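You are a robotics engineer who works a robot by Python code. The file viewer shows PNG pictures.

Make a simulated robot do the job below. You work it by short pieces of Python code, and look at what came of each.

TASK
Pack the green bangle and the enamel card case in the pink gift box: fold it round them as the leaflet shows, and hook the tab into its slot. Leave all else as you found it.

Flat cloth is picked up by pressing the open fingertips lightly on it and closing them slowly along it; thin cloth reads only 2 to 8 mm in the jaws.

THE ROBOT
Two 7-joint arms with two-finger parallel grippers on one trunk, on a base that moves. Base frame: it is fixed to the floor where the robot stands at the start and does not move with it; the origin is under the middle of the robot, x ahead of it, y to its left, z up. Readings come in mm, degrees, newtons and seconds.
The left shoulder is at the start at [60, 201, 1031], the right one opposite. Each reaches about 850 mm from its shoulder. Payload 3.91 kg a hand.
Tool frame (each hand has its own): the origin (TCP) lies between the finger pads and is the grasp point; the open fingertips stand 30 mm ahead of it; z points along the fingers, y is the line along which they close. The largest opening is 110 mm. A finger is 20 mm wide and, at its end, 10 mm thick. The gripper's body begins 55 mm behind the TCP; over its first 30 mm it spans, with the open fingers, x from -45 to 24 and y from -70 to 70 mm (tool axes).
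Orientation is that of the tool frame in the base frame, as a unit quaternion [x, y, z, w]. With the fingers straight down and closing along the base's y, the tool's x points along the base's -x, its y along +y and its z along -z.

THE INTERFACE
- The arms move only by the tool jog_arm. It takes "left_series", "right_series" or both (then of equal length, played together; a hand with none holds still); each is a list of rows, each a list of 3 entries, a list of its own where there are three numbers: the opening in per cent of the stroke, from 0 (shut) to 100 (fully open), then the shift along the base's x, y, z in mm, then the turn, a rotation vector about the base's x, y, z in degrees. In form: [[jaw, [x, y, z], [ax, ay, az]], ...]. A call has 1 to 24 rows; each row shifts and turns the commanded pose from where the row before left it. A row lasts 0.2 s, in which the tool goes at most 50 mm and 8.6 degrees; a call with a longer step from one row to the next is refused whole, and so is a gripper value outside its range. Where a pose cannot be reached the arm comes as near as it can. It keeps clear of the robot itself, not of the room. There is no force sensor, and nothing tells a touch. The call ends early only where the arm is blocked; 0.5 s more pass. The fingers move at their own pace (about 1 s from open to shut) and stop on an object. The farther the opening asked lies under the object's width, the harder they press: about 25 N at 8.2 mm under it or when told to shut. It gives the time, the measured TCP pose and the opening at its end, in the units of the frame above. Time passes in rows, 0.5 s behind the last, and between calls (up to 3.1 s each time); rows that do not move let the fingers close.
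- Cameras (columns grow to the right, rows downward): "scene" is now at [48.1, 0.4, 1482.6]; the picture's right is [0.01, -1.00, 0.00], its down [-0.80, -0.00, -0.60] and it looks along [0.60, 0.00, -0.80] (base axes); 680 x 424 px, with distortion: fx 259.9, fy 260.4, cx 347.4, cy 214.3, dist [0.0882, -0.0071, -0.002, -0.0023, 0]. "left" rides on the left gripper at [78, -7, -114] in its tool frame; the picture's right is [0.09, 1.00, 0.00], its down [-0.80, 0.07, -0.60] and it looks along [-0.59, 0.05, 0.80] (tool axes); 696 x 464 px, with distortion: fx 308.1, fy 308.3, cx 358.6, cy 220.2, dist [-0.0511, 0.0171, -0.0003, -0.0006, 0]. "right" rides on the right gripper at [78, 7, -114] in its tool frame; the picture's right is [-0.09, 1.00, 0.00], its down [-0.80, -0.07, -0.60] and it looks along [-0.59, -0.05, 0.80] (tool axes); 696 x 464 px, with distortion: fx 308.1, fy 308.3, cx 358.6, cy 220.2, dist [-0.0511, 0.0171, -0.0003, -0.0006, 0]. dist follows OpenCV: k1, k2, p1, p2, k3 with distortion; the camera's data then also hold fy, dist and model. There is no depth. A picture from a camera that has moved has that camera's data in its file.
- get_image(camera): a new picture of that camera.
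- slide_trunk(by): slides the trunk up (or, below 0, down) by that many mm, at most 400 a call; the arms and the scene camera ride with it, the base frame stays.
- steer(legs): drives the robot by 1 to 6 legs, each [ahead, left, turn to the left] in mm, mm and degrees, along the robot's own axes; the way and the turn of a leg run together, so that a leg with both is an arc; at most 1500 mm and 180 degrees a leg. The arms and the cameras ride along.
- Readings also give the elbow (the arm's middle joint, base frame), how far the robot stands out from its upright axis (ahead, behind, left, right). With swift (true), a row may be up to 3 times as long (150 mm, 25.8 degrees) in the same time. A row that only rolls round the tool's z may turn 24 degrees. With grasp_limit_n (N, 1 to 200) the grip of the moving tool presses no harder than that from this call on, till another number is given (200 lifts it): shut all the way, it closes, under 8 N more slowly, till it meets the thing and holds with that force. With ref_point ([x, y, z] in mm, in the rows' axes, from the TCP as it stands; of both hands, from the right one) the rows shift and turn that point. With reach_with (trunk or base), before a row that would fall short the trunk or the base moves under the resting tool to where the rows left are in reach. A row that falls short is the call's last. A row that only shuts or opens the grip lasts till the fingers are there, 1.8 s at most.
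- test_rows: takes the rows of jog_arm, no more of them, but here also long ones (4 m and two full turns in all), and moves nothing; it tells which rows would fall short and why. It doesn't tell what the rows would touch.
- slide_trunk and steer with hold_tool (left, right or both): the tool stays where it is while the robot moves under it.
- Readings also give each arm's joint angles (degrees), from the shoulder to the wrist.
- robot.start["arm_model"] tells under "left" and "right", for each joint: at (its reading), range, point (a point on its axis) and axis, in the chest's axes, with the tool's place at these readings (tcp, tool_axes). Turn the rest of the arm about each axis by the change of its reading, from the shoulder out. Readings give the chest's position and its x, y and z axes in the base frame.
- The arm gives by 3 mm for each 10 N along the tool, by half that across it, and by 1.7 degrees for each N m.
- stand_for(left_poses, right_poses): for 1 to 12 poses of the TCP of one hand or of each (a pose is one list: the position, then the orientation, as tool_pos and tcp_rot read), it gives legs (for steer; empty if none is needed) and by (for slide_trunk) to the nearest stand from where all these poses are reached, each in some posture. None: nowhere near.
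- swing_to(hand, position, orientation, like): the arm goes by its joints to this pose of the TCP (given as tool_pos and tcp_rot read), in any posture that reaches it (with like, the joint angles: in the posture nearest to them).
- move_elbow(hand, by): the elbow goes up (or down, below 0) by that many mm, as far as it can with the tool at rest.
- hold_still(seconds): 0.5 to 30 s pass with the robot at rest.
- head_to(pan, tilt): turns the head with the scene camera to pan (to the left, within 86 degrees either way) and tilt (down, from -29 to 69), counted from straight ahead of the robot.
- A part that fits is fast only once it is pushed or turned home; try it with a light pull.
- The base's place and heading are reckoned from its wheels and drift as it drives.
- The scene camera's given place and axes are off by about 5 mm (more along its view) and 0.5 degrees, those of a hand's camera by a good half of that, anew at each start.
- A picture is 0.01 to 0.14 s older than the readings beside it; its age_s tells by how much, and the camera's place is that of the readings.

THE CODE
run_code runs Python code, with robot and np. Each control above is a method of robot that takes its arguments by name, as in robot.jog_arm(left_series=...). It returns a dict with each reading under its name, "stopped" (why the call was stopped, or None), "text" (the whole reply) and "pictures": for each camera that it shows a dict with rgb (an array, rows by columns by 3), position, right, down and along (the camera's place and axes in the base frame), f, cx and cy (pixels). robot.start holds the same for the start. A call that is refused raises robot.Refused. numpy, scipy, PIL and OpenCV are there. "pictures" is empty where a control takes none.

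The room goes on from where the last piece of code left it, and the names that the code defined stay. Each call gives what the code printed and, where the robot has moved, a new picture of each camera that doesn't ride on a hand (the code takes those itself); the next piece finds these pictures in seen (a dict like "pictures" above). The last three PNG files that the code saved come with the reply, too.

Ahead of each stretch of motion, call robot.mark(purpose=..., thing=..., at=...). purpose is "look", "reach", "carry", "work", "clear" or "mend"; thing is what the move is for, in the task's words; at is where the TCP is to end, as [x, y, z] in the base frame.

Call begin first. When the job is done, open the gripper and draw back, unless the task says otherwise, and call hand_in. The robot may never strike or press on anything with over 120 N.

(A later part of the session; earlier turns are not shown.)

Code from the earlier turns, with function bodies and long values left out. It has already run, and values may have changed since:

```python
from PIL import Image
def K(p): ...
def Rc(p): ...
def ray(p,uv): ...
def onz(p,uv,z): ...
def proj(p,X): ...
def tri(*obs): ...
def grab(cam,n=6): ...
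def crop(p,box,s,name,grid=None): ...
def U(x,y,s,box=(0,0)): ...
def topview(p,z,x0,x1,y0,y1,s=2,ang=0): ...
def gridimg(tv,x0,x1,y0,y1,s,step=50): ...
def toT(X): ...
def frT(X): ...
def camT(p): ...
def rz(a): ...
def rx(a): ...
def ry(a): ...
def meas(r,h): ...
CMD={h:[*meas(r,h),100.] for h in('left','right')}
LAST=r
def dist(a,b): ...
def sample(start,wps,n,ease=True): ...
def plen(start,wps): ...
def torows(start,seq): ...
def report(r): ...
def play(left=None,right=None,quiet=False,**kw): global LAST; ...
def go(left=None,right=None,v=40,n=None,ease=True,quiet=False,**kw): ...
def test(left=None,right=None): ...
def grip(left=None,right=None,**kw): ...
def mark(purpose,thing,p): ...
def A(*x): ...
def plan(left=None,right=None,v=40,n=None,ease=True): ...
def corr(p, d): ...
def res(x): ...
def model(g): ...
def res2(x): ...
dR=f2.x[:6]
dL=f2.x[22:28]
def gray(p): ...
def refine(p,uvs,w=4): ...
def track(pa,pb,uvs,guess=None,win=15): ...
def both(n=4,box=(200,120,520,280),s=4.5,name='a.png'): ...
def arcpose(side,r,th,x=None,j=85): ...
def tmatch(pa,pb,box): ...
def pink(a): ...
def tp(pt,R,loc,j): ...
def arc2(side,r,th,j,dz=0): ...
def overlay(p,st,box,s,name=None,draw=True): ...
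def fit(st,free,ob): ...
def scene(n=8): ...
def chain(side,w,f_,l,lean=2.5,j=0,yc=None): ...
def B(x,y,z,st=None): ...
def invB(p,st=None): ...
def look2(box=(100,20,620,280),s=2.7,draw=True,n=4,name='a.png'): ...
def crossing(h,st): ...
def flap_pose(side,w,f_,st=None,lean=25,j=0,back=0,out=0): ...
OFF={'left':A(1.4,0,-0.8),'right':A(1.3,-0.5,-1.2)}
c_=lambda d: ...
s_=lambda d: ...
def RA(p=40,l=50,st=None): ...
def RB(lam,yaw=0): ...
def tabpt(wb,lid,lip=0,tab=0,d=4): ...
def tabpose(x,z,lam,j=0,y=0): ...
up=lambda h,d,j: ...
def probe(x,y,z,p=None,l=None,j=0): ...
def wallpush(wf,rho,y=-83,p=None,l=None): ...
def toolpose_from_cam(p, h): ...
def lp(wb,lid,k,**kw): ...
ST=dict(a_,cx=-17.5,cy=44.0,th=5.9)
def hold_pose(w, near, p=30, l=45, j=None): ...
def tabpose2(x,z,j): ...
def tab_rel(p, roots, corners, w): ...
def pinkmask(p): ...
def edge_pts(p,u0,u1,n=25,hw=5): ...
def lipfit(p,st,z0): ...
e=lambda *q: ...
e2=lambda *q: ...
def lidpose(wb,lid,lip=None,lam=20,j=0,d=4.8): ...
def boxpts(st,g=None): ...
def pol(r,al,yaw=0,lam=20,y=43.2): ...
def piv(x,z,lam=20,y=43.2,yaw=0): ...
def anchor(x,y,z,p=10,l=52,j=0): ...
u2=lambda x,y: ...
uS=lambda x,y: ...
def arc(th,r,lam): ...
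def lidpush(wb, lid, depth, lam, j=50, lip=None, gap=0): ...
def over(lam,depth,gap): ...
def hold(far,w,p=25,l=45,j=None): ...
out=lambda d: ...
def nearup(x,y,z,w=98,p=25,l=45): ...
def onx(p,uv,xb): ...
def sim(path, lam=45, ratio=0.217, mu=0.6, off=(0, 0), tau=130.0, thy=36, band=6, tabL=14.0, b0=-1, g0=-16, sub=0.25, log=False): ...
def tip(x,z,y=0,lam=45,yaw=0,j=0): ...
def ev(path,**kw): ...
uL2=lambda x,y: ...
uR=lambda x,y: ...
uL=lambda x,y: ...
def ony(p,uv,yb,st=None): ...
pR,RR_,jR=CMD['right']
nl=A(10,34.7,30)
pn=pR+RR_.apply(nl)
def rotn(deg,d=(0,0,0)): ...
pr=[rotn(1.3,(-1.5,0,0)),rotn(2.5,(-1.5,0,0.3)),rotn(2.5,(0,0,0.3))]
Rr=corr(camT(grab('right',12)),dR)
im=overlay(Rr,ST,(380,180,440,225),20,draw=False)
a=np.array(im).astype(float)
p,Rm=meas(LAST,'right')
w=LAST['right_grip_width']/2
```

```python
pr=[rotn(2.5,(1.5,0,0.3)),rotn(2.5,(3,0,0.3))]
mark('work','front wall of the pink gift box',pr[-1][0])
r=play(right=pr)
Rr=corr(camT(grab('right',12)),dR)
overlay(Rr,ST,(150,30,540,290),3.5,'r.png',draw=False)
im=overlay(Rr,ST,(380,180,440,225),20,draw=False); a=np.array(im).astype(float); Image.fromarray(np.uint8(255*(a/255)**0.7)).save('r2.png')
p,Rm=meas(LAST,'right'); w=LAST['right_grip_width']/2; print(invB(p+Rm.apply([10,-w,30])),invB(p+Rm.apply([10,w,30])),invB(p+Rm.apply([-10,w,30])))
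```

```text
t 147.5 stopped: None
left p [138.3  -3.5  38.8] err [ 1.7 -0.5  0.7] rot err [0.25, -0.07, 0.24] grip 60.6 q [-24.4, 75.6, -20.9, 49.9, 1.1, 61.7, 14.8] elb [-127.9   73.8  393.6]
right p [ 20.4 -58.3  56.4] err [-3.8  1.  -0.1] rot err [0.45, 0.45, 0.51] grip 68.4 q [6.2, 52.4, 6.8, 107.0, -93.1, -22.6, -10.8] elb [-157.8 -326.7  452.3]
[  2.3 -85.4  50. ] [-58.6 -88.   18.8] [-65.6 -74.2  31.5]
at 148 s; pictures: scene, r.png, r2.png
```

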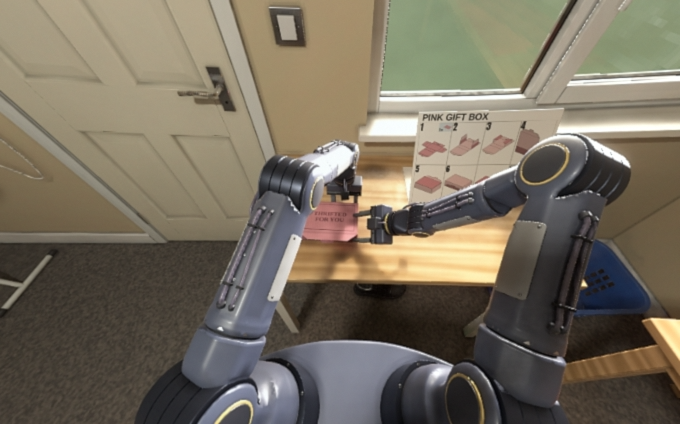

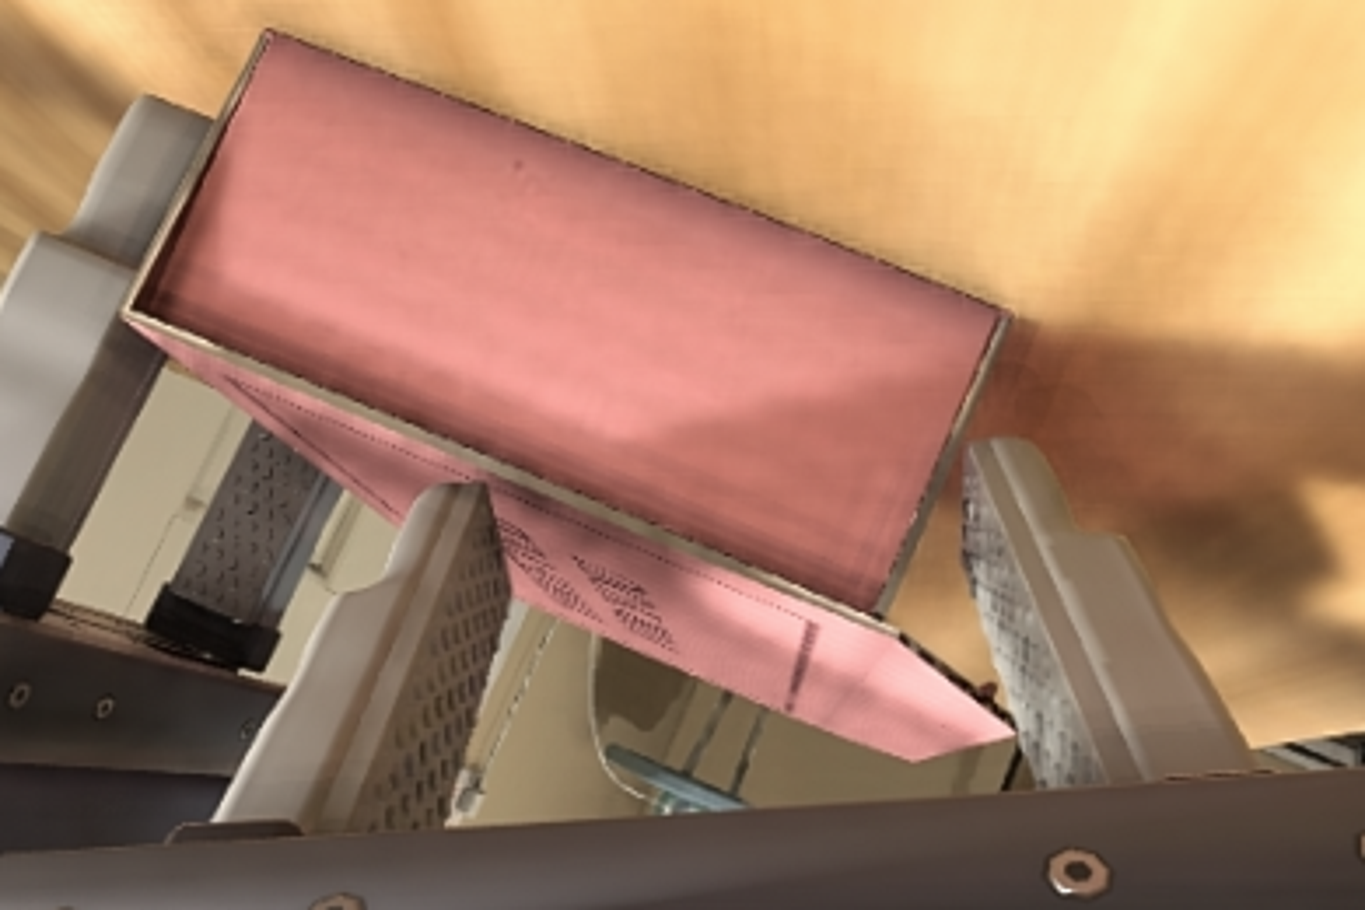

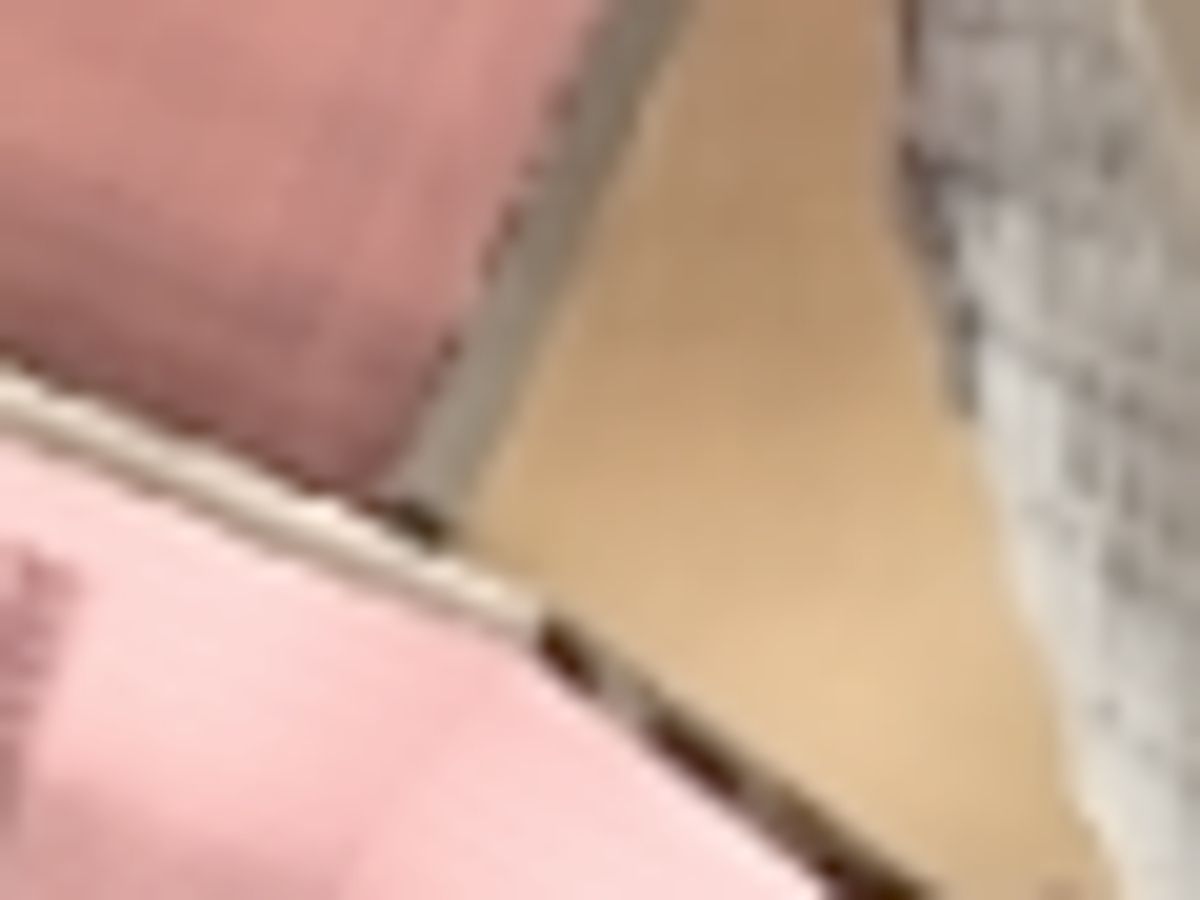

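```python
ST.update(cx=67,wf=91,wb=90.5)
d=lambda k,x:rotn(2.5,(3+x,2.4*k,0.3-9.3*k))
pr=[d(.3,0),d(.65,0.3),d(1,-.5),d(1,-2.2)]
pL,RL_,jL=CMD['left']
pl=[list(CMD['left'])]*3+[[pL+A(2,0,2),RL_,jL]]
lw=[tip(87,45,-41,0,j=50),tip(72,69,-30,6,j=30),tip(10,77,-14,20,j=0),tip(-70,81,-12,38),tip(-103,64,-12,48),tip(-106,40,-12,52),tip(-101,31,-12,52)]
pl+=sample(pl[-1],lw,13); pr+=[pr[-1]]*13
t=test(left=pl,right=pr)
if 'every row' in t['text']:
    mark('reach','tab',pl[-1][0])
    r=play(left=pl,right=pr)
    Rr=corr(camT(grab('right',6)),dR); Ll=corr(camT(grab('left',6)),dL)
    overlay(Rr,ST,(330,100,520,260),7,'r.png',draw=False)
    overlay(Ll,ST,(210,130,540,270),4.2,'l.png',draw=True)
    im=overlay(Ll,ST,(330,160,450,250),10,draw=False); a=np.array(im).astype(float); Image.fromarray(np.uint8(np.clip(255*(a/255)**0.7,0,255))).save('l2.png')
```

```text
every row is in reach
t 151.3 stopped: None
left p [-63.5  34.7  38.4] err [-0.7  0.1  0.7] rot err [-0.17, 0.1, 0.2] grip 0.2 q [-67.6, 77.9, -41.5, 132.9, 15.9, -44.5, 38.0] elb [-300.   -86.6  439.5]
right p [ 21.6 -55.5  53.5] err [-0.4  1.3  6.3] rot err [0.91, -1.12, 0.32] grip 69.5 q [7.1, 53.6, 7.9, 106.9, -88.9, -22.4, -16.4] elb [-156.1 -331.   447.7]
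at 151 s; pictures: scene, r.png, l.png, l2.png
```

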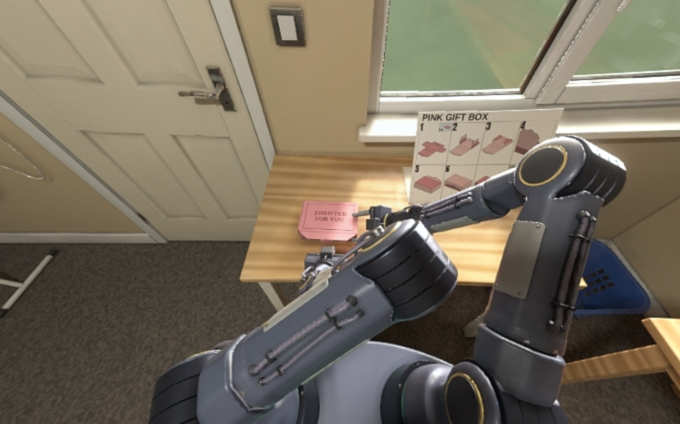

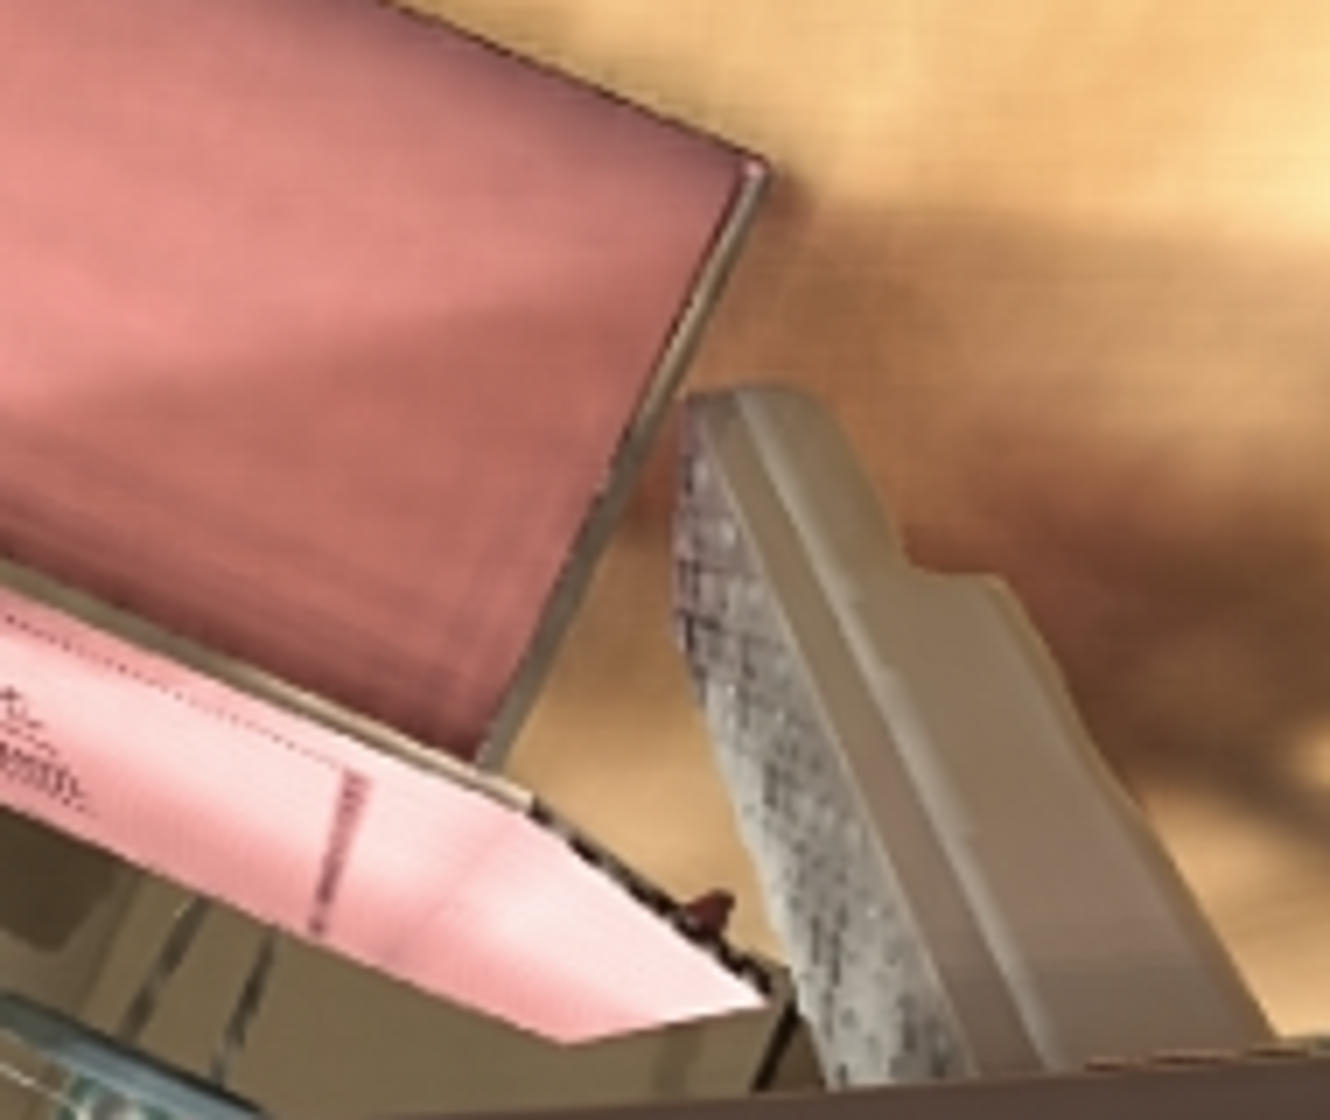

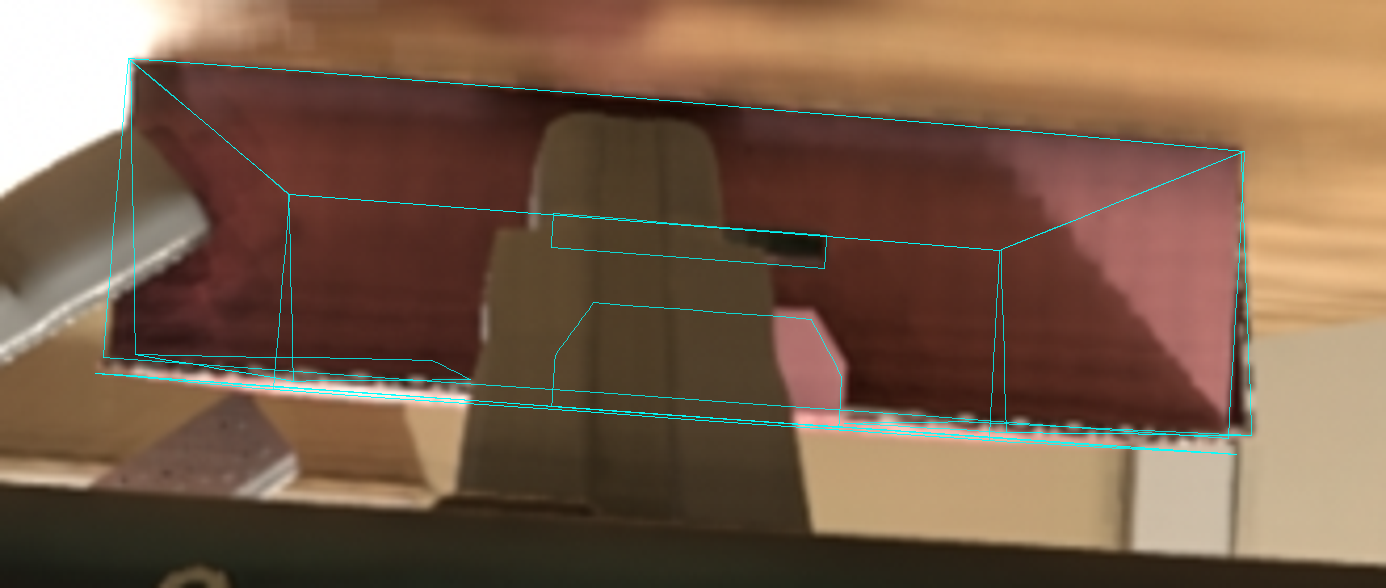

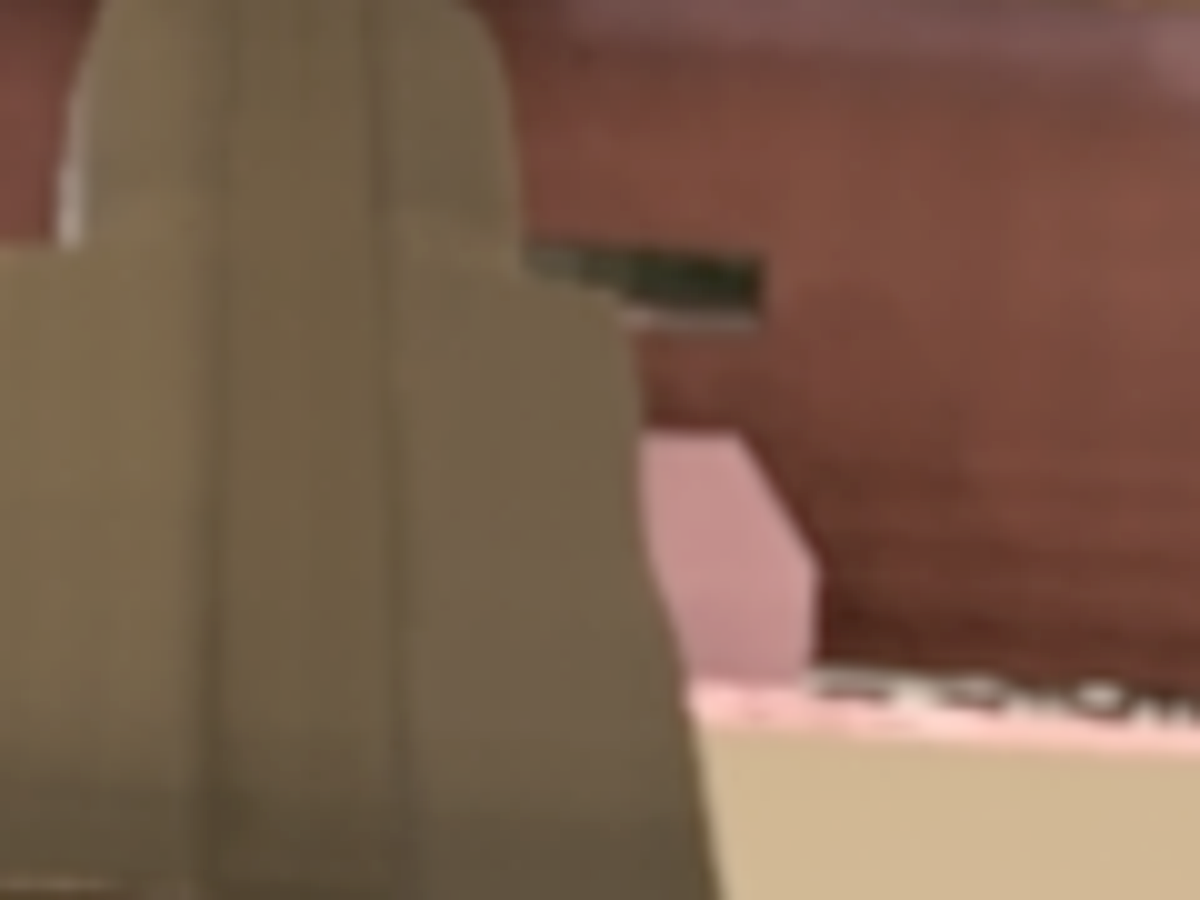

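```python
uL2=lambda x,y:U(x,y,10,(330,160)); uL=lambda x,y:U(x,y,4.2,(210,130)); uR=lambda x,y:U(x,y,7,(330,100))
ob=[(Ll,'ttL',uL2(737,433)),(Ll,'tsL',uL2(820,572)),(Ll,'tbL',uL2(812,690)),(Ll,'s1L',uL2(766,258)),(Ll,'s2L',uL2(764,335)),
(Ll,'bNR',uL(133,60)),(Ll,'bNL',uL(1238,150)),(Ll,'lidR',uL(100,366)),(Ll,'fwL',uL(1228,432)),
(Rr,'lipL',uR(566,1046)),(Rr,'lidR',uR(527,808)),(Rr,'lipR',uR(768,1002)),(Rr,'fwR',uR(488,768)),(Rr,'ttR',uR(728,895)),(Rr,'bNR',uR(762,166))]
H12=fit(ST,['cx','cy','th','z','wb','lid','lip','tab','wf'],ob)
P=boxpts(H12); print({k:np.round(invB(P[k],H12),1).tolist() for k in('lidL','tbL','tsL','ttL','fwR')})
ST.update(H12)
xw=-61.2
for nm,uv,x in(('slot bottom',uL2(700,252),xw),('slot top outer',uL2(700,330),xw),('base',uL(900,121),xw-0.5),('tab tip',uL2(700,433),-90),('lip under',uL2(900,672),-89.5),('lip top',uL2(900,700),-89.5),('lid far',uL2(900,738),-63.5)): print(nm,onx(Ll,uv,x))
p,Rm=meas(LAST,'left'); print('upper corner',invB(p+Rm.apply([-10,0,30])),'cmd',invB(CMD['left'][0]+CMD['left'][1].apply([-10,0,30])-OFF['left']))
p,Rm=meas(LAST,'right'); w=LAST['right_grip_width']/2; print(invB(p+Rm.apply([10,-w,30])),invB(p+Rm.apply([10,w,30])),invB(p+Rm.apply([-10,w,30])))
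```

```text
{'cx': 69.0, 'cy': 42.0, 'th': -2.1, 'z': -3.9, 'wb': 91.8, 'lid': 88.3, 'lip': -1.5, 'tab': 88.6, 'wf': 90.2} res [0.3, -0.1, -0.9, -0.4, -1.0, -0.2, 0.4, -0.5, 0.1, -0.2, 0.5, -0.7, 0.7, -0.2, 0.1, -1.1, -0.3, 0.3, -1.2, 0.0, -0.3, 0.8, 0.9, 0.1, -0.2, 0.6, -0.2, 0.5, -0.5, 0.2]
{'lidL': [-63.9, 90.6, 48.8], 'tbL': [-89.9, 19.7, 49.5], 'tsL': [-90.3, 19.7, 42.5], 'ttL': [-90.6, 15.0, 35.0], 'fwR': [-60.5, -90.6, 47.3]}
slot bottom [-61.2  17.   19.9]
slot top outer [-61.2  17.4  25.2]
base [-61.7  32.5   0.7]
tab tip [-90.   12.8  35.1]
lip under [-89.5  25.5  48.1]
lip top [-89.5  25.6  49.7]
lid far [-63.5  32.2  51.7]
upper corner [-102.3  -12.2   31.7] cmd [-102.9  -12.3   31.8]
[ -0.3 -83.1  49.4] [-61.3 -85.2  16.1] [-68.6 -71.6  28.7]
at 151 s; pictures: none, as the robot has not moved
```

```python
pl=[tip(x,z,-12,52) for x,z in((-96,33.6),(-90,34.5),(-85,34.5),(-80.5,34.5),(-76.5,34.5),(-73.3,34.5))]
t=test(left=pl)
def frontlook(n=6):
    global Rr,Ll
    Rr=corr(camT(grab('right',n)),dR); Ll=corr(camT(grab('left',n)),dL)
    overlay(Rr,ST,(330,100,520,260),7,'r.png',draw=False)
    overlay(Ll,ST,(200,110,560,270),3.8,'l.png',draw=True)
    im=overlay(Ll,ST,(340,150,460,240),10,draw=False); a=np.array(im).astype(float); Image.fromarray(np.uint8(np.clip(255*(a/255)**0.7,0,255))).save('l2.png')
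    p,Rm=meas(LAST,'left'); print('upper corner',invB(p+Rm.apply([-10,0,30])))
uL2=lambda x,y:U(x,y,10,(340,150)); uL=lambda x,y:U(x,y,3.8,(200,110))
if 'every row' in t['text']:
    mark('work','tab',pl[-1][0])
    r=play(left=pl)
    ST.update(tab=140); frontlook()
```

```text
every row is in reach
t 153.0 stopped: None
left p [-34.   32.8  40.5] err [-0.9 -1.1  0.1] rot err [0.06, 0.25, 0.16] grip 0.2 q [-64.3, 76.4, -43.4, 128.4, 12.8, -41.2, 36.4] elb [-283.   -76.3  444.7]
right p [ 21.8 -56.2  54.7] err [-0.2  0.6  7.5] rot err [0.89, -1.15, 0.13] grip 69.9 q [7.2, 53.6, 8.0, 106.9, -88.3, -22.3, -16.9] elb [-151.  -326.5  444.7]
upper corner [-72.8 -13.   33.7]
at 153 s; pictures: scene, r.png, l.png, l2.png
```

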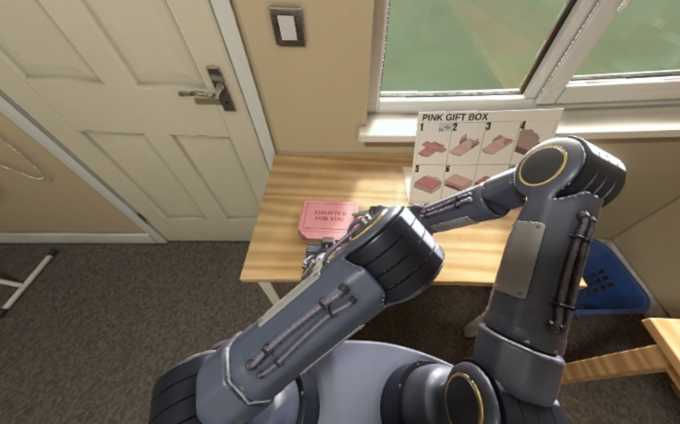

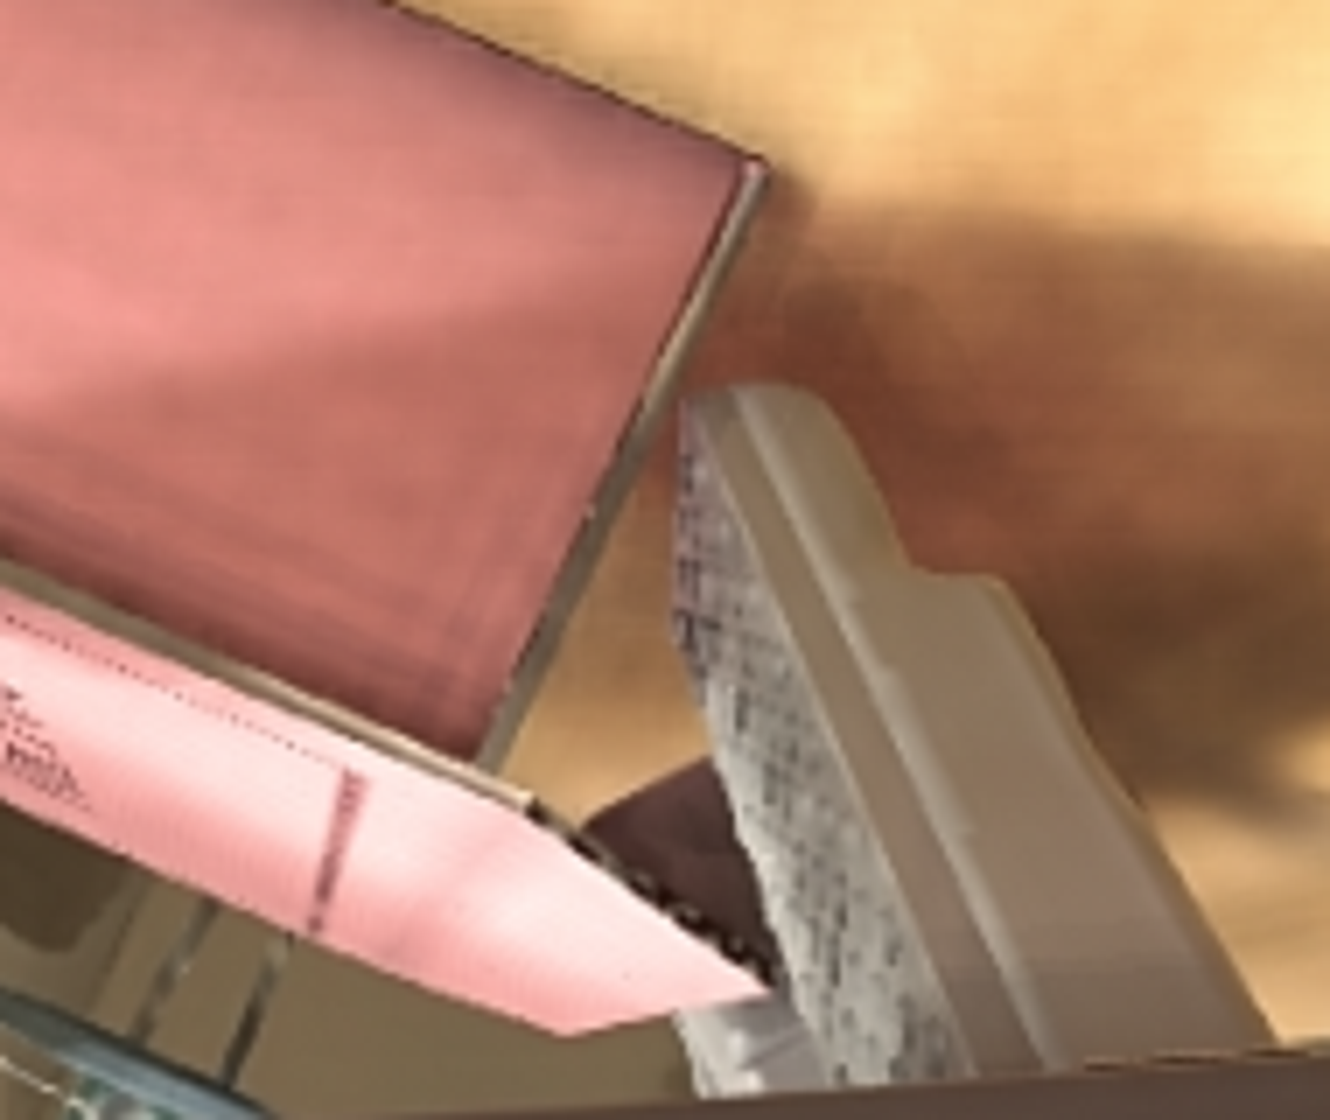

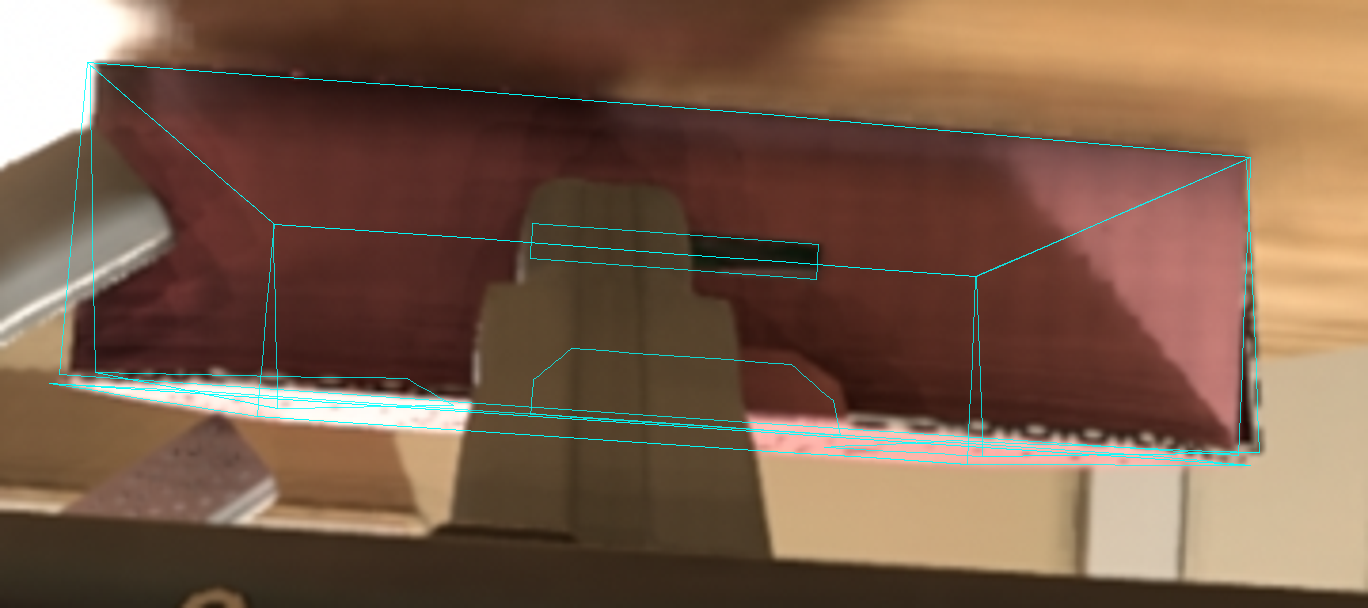

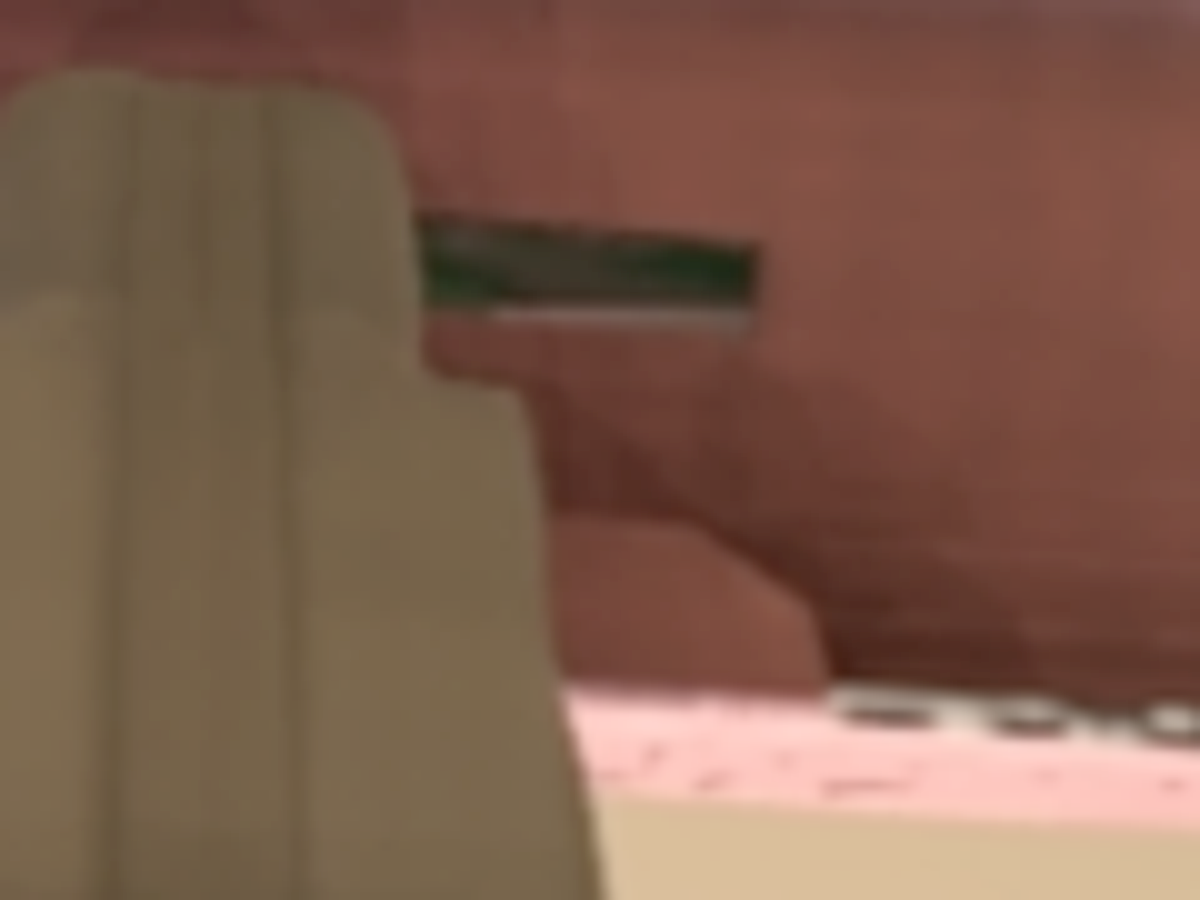

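```python
def tabfit(tt,ts,tb,extra=()):
    ob=[(Ll,'ttL',uL2(*tt)),(Ll,'tsL',uL2(*ts)),(Ll,'tbL',uL2(*tb))]+list(extra)
    return fit(ST,['cy','z','lip','tab'],ob)
H=tabfit((700,527),(808,603),(833,700),[(Ll,'s1L',uL2(760,243)),(Ll,'s2L',uL2(755,330)),(Rr,'lipL',uR(566,1036)),(Rr,'lipR',uR(772,992))])
print(onx(Ll,uL2(650,522),-79.5),onx(Ll,uL2(700,690),-90),onx(Ll,uL2(900,690),-89.7),onx(Ll,uL2(900,722),-89.7),onx(Ll,uL2(700,238),-61.2),onx(Ll,uL2(700,326),-61.2),invB(Ll['position']))
```

```text
{'cy': 42.6, 'z': -4.2, 'lip': 2.1, 'tab': 135.6} res [-0.2, -0.7, 0.0, 1.4, -0.4, 0.7, 0.6, -0.2, 0.6, 0.3, 0.9, 0.2, 2.6, -0.6]
[-79.5  13.1  38.1] [-90.   14.   47.2] [-89.7  23.8  46.5] [-89.7  23.9  48. ] [-61.2  18.5  19.4] [-61.2  18.8  24.6] [-236.6  -17.    55.2]
at 153 s; pictures: none, as the robot has not moved
```

```python
pl=[tip(-71.7,35.1,-12,52),tip(-70.3,35.6,-12,52)]
mark('work','tab',pl[-1][0])
r=play(left=pl)
ST.update(tab=143,cy=42.5); frontlook()
```

```text
t 153.6 stopped: None
left p [-33.8  34.5  41.7] err [-3.7  0.8  0.2] rot err [0.05, 0.3, 0.19] grip 0.2 q [-64.2, 76.2, -43.6, 128.2, 12.6, -40.7, 36.2] elb [-285.1  -77.9  444.1]
right p [ 22.2 -56.3  54.7] err [0.3 0.5 7.5] rot err [0.98, -1.26, -0.0] grip 69.9 q [7.3, 53.7, 8.1, 106.9, -87.8, -22.3, -17.4] elb [-151.  -326.5  444.7]
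upper corner [-72.7 -11.7  34.9]
at 154 s; pictures: scene, r.png, l.png, l2.png
```

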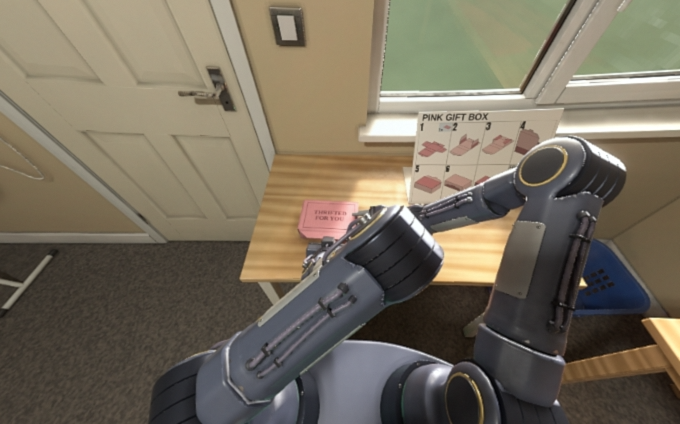

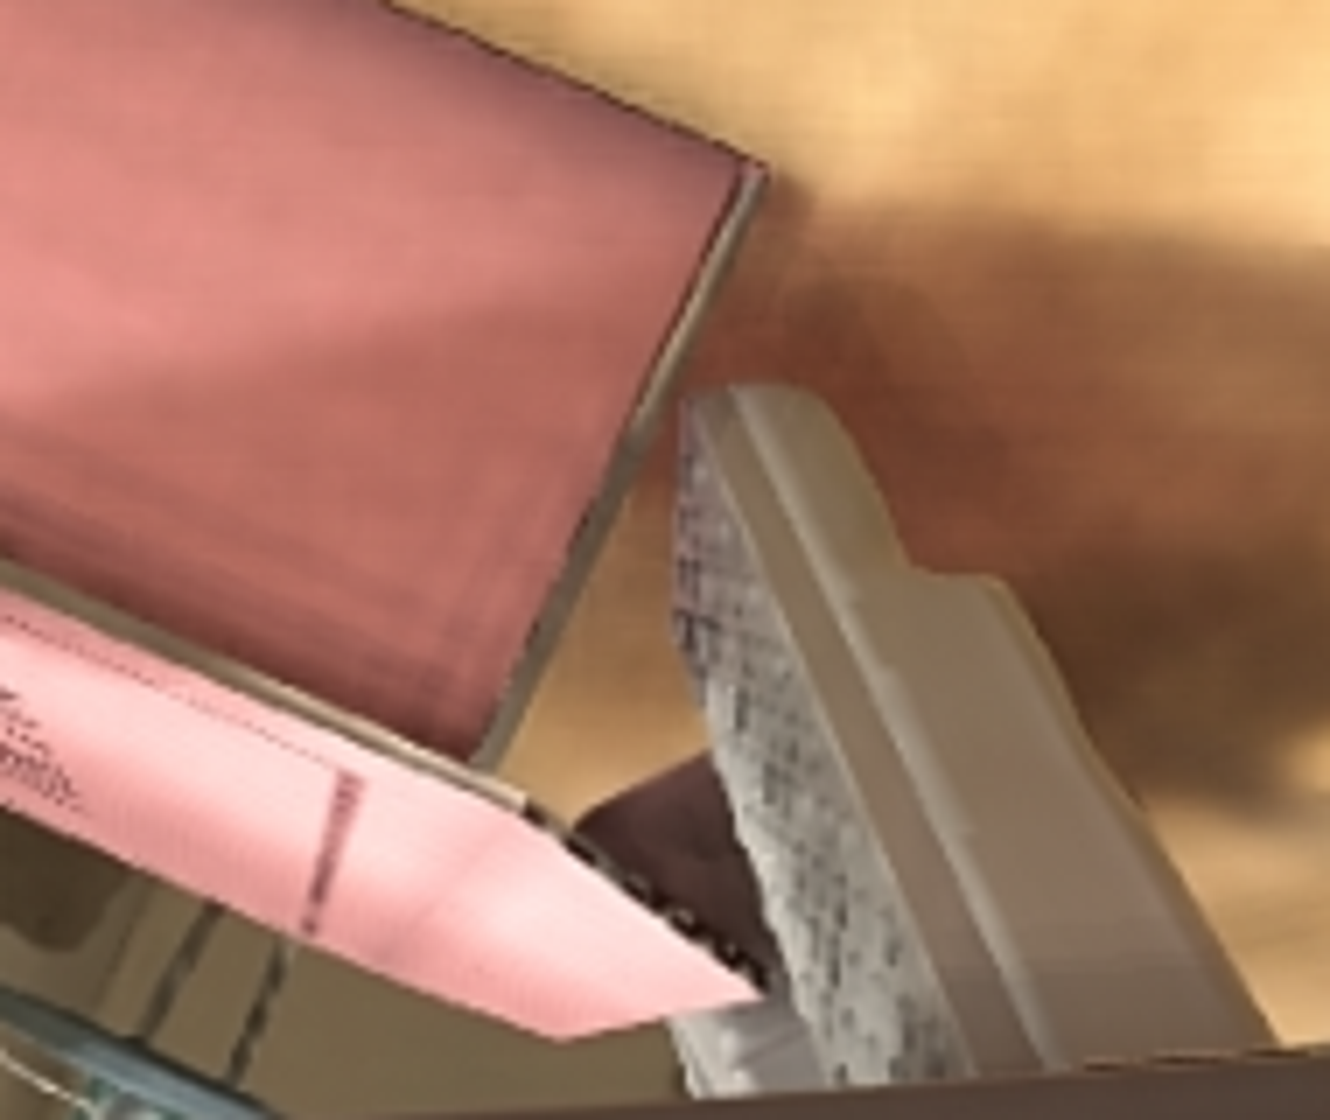

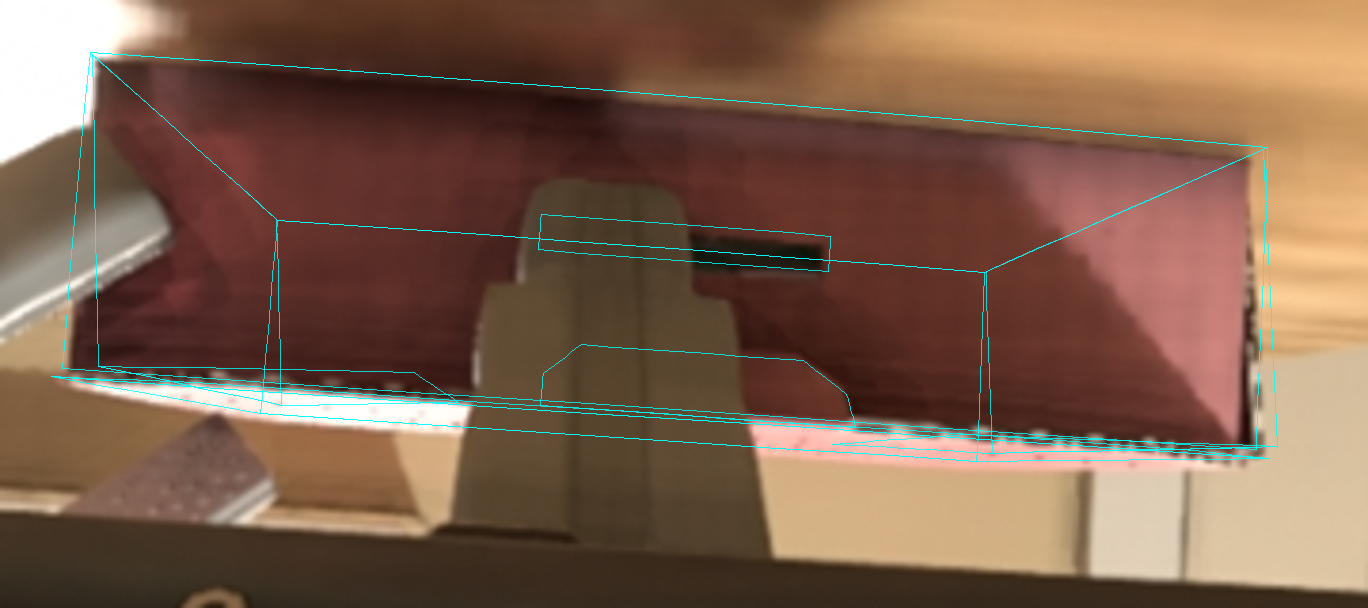

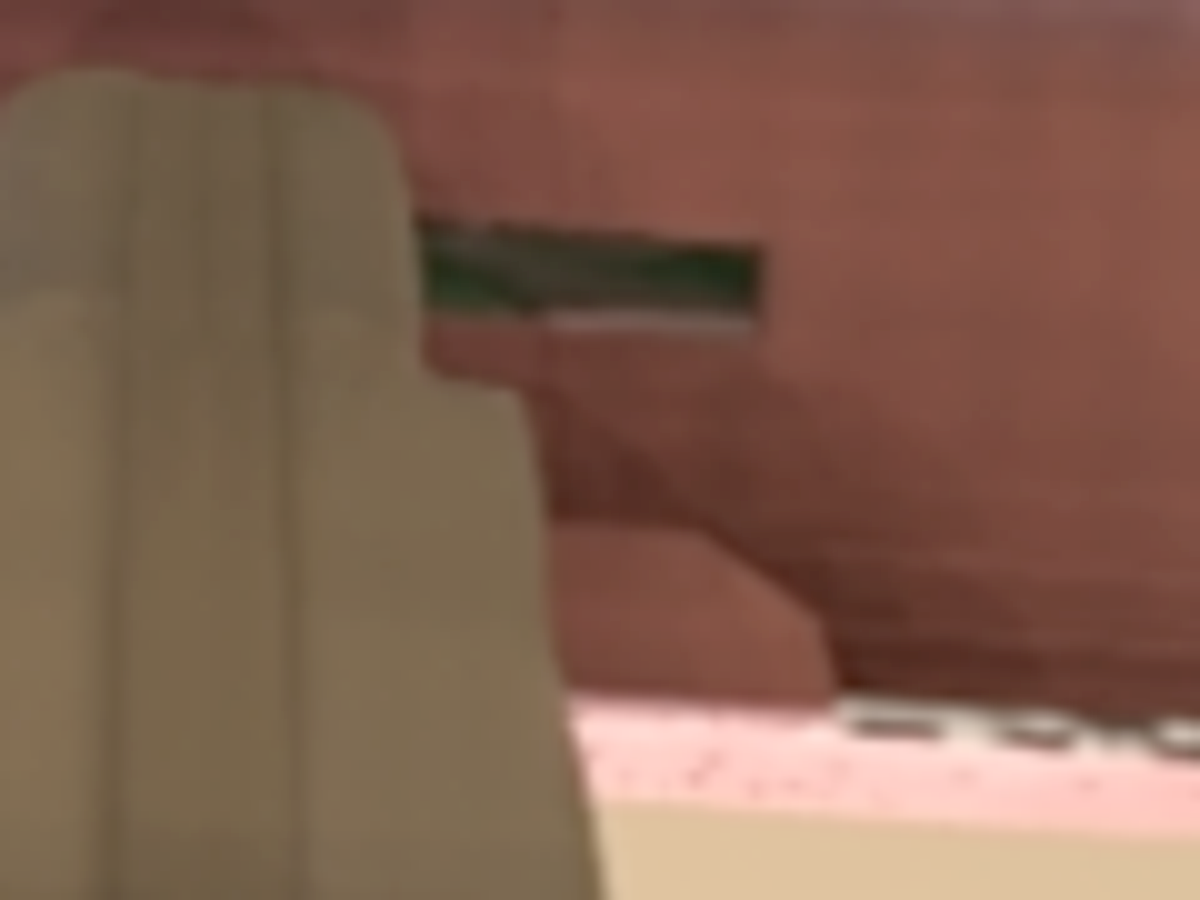

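```python
q0=tip(-72.8,35.2,-12,52); root=B(-90,-12,47.8); loc=q0[1].inv().apply(root-q0[0])
pl=[tp(root,RB(l),loc,0) for l in(54.5,57.5)]
t=test(left=pl)
if 'every row' in t['text']:
    mark('work','tab',pl[-1][0])
    r=play(left=pl)
    ST.update(lip=1,tab=143); frontlook()
```

```text
every row is in reach
t 154.5 stopped: None
left p [-34.2  34.4  41.6] err [-1.9  0.1  1.6] rot err [0.06, 0.07, -0.1] grip 0.2 q [-66.4, 81.5, -43.7, 129.0, 17.9, -47.5, 38.0] elb [-289.5  -96.5  417.5]
right p [ 24.  -55.3  54.3] err [2.  1.5 7.1] rot err [0.98, -1.26, -0.0] grip 69.9 q [7.3, 53.5, 8.1, 106.9, -87.8, -22.2, -17.4] elb [-151.  -326.5  444.7]
upper corner [-72.2 -12.   37.8]
at 154 s; pictures: scene, r.png, l.png, l2.png
```

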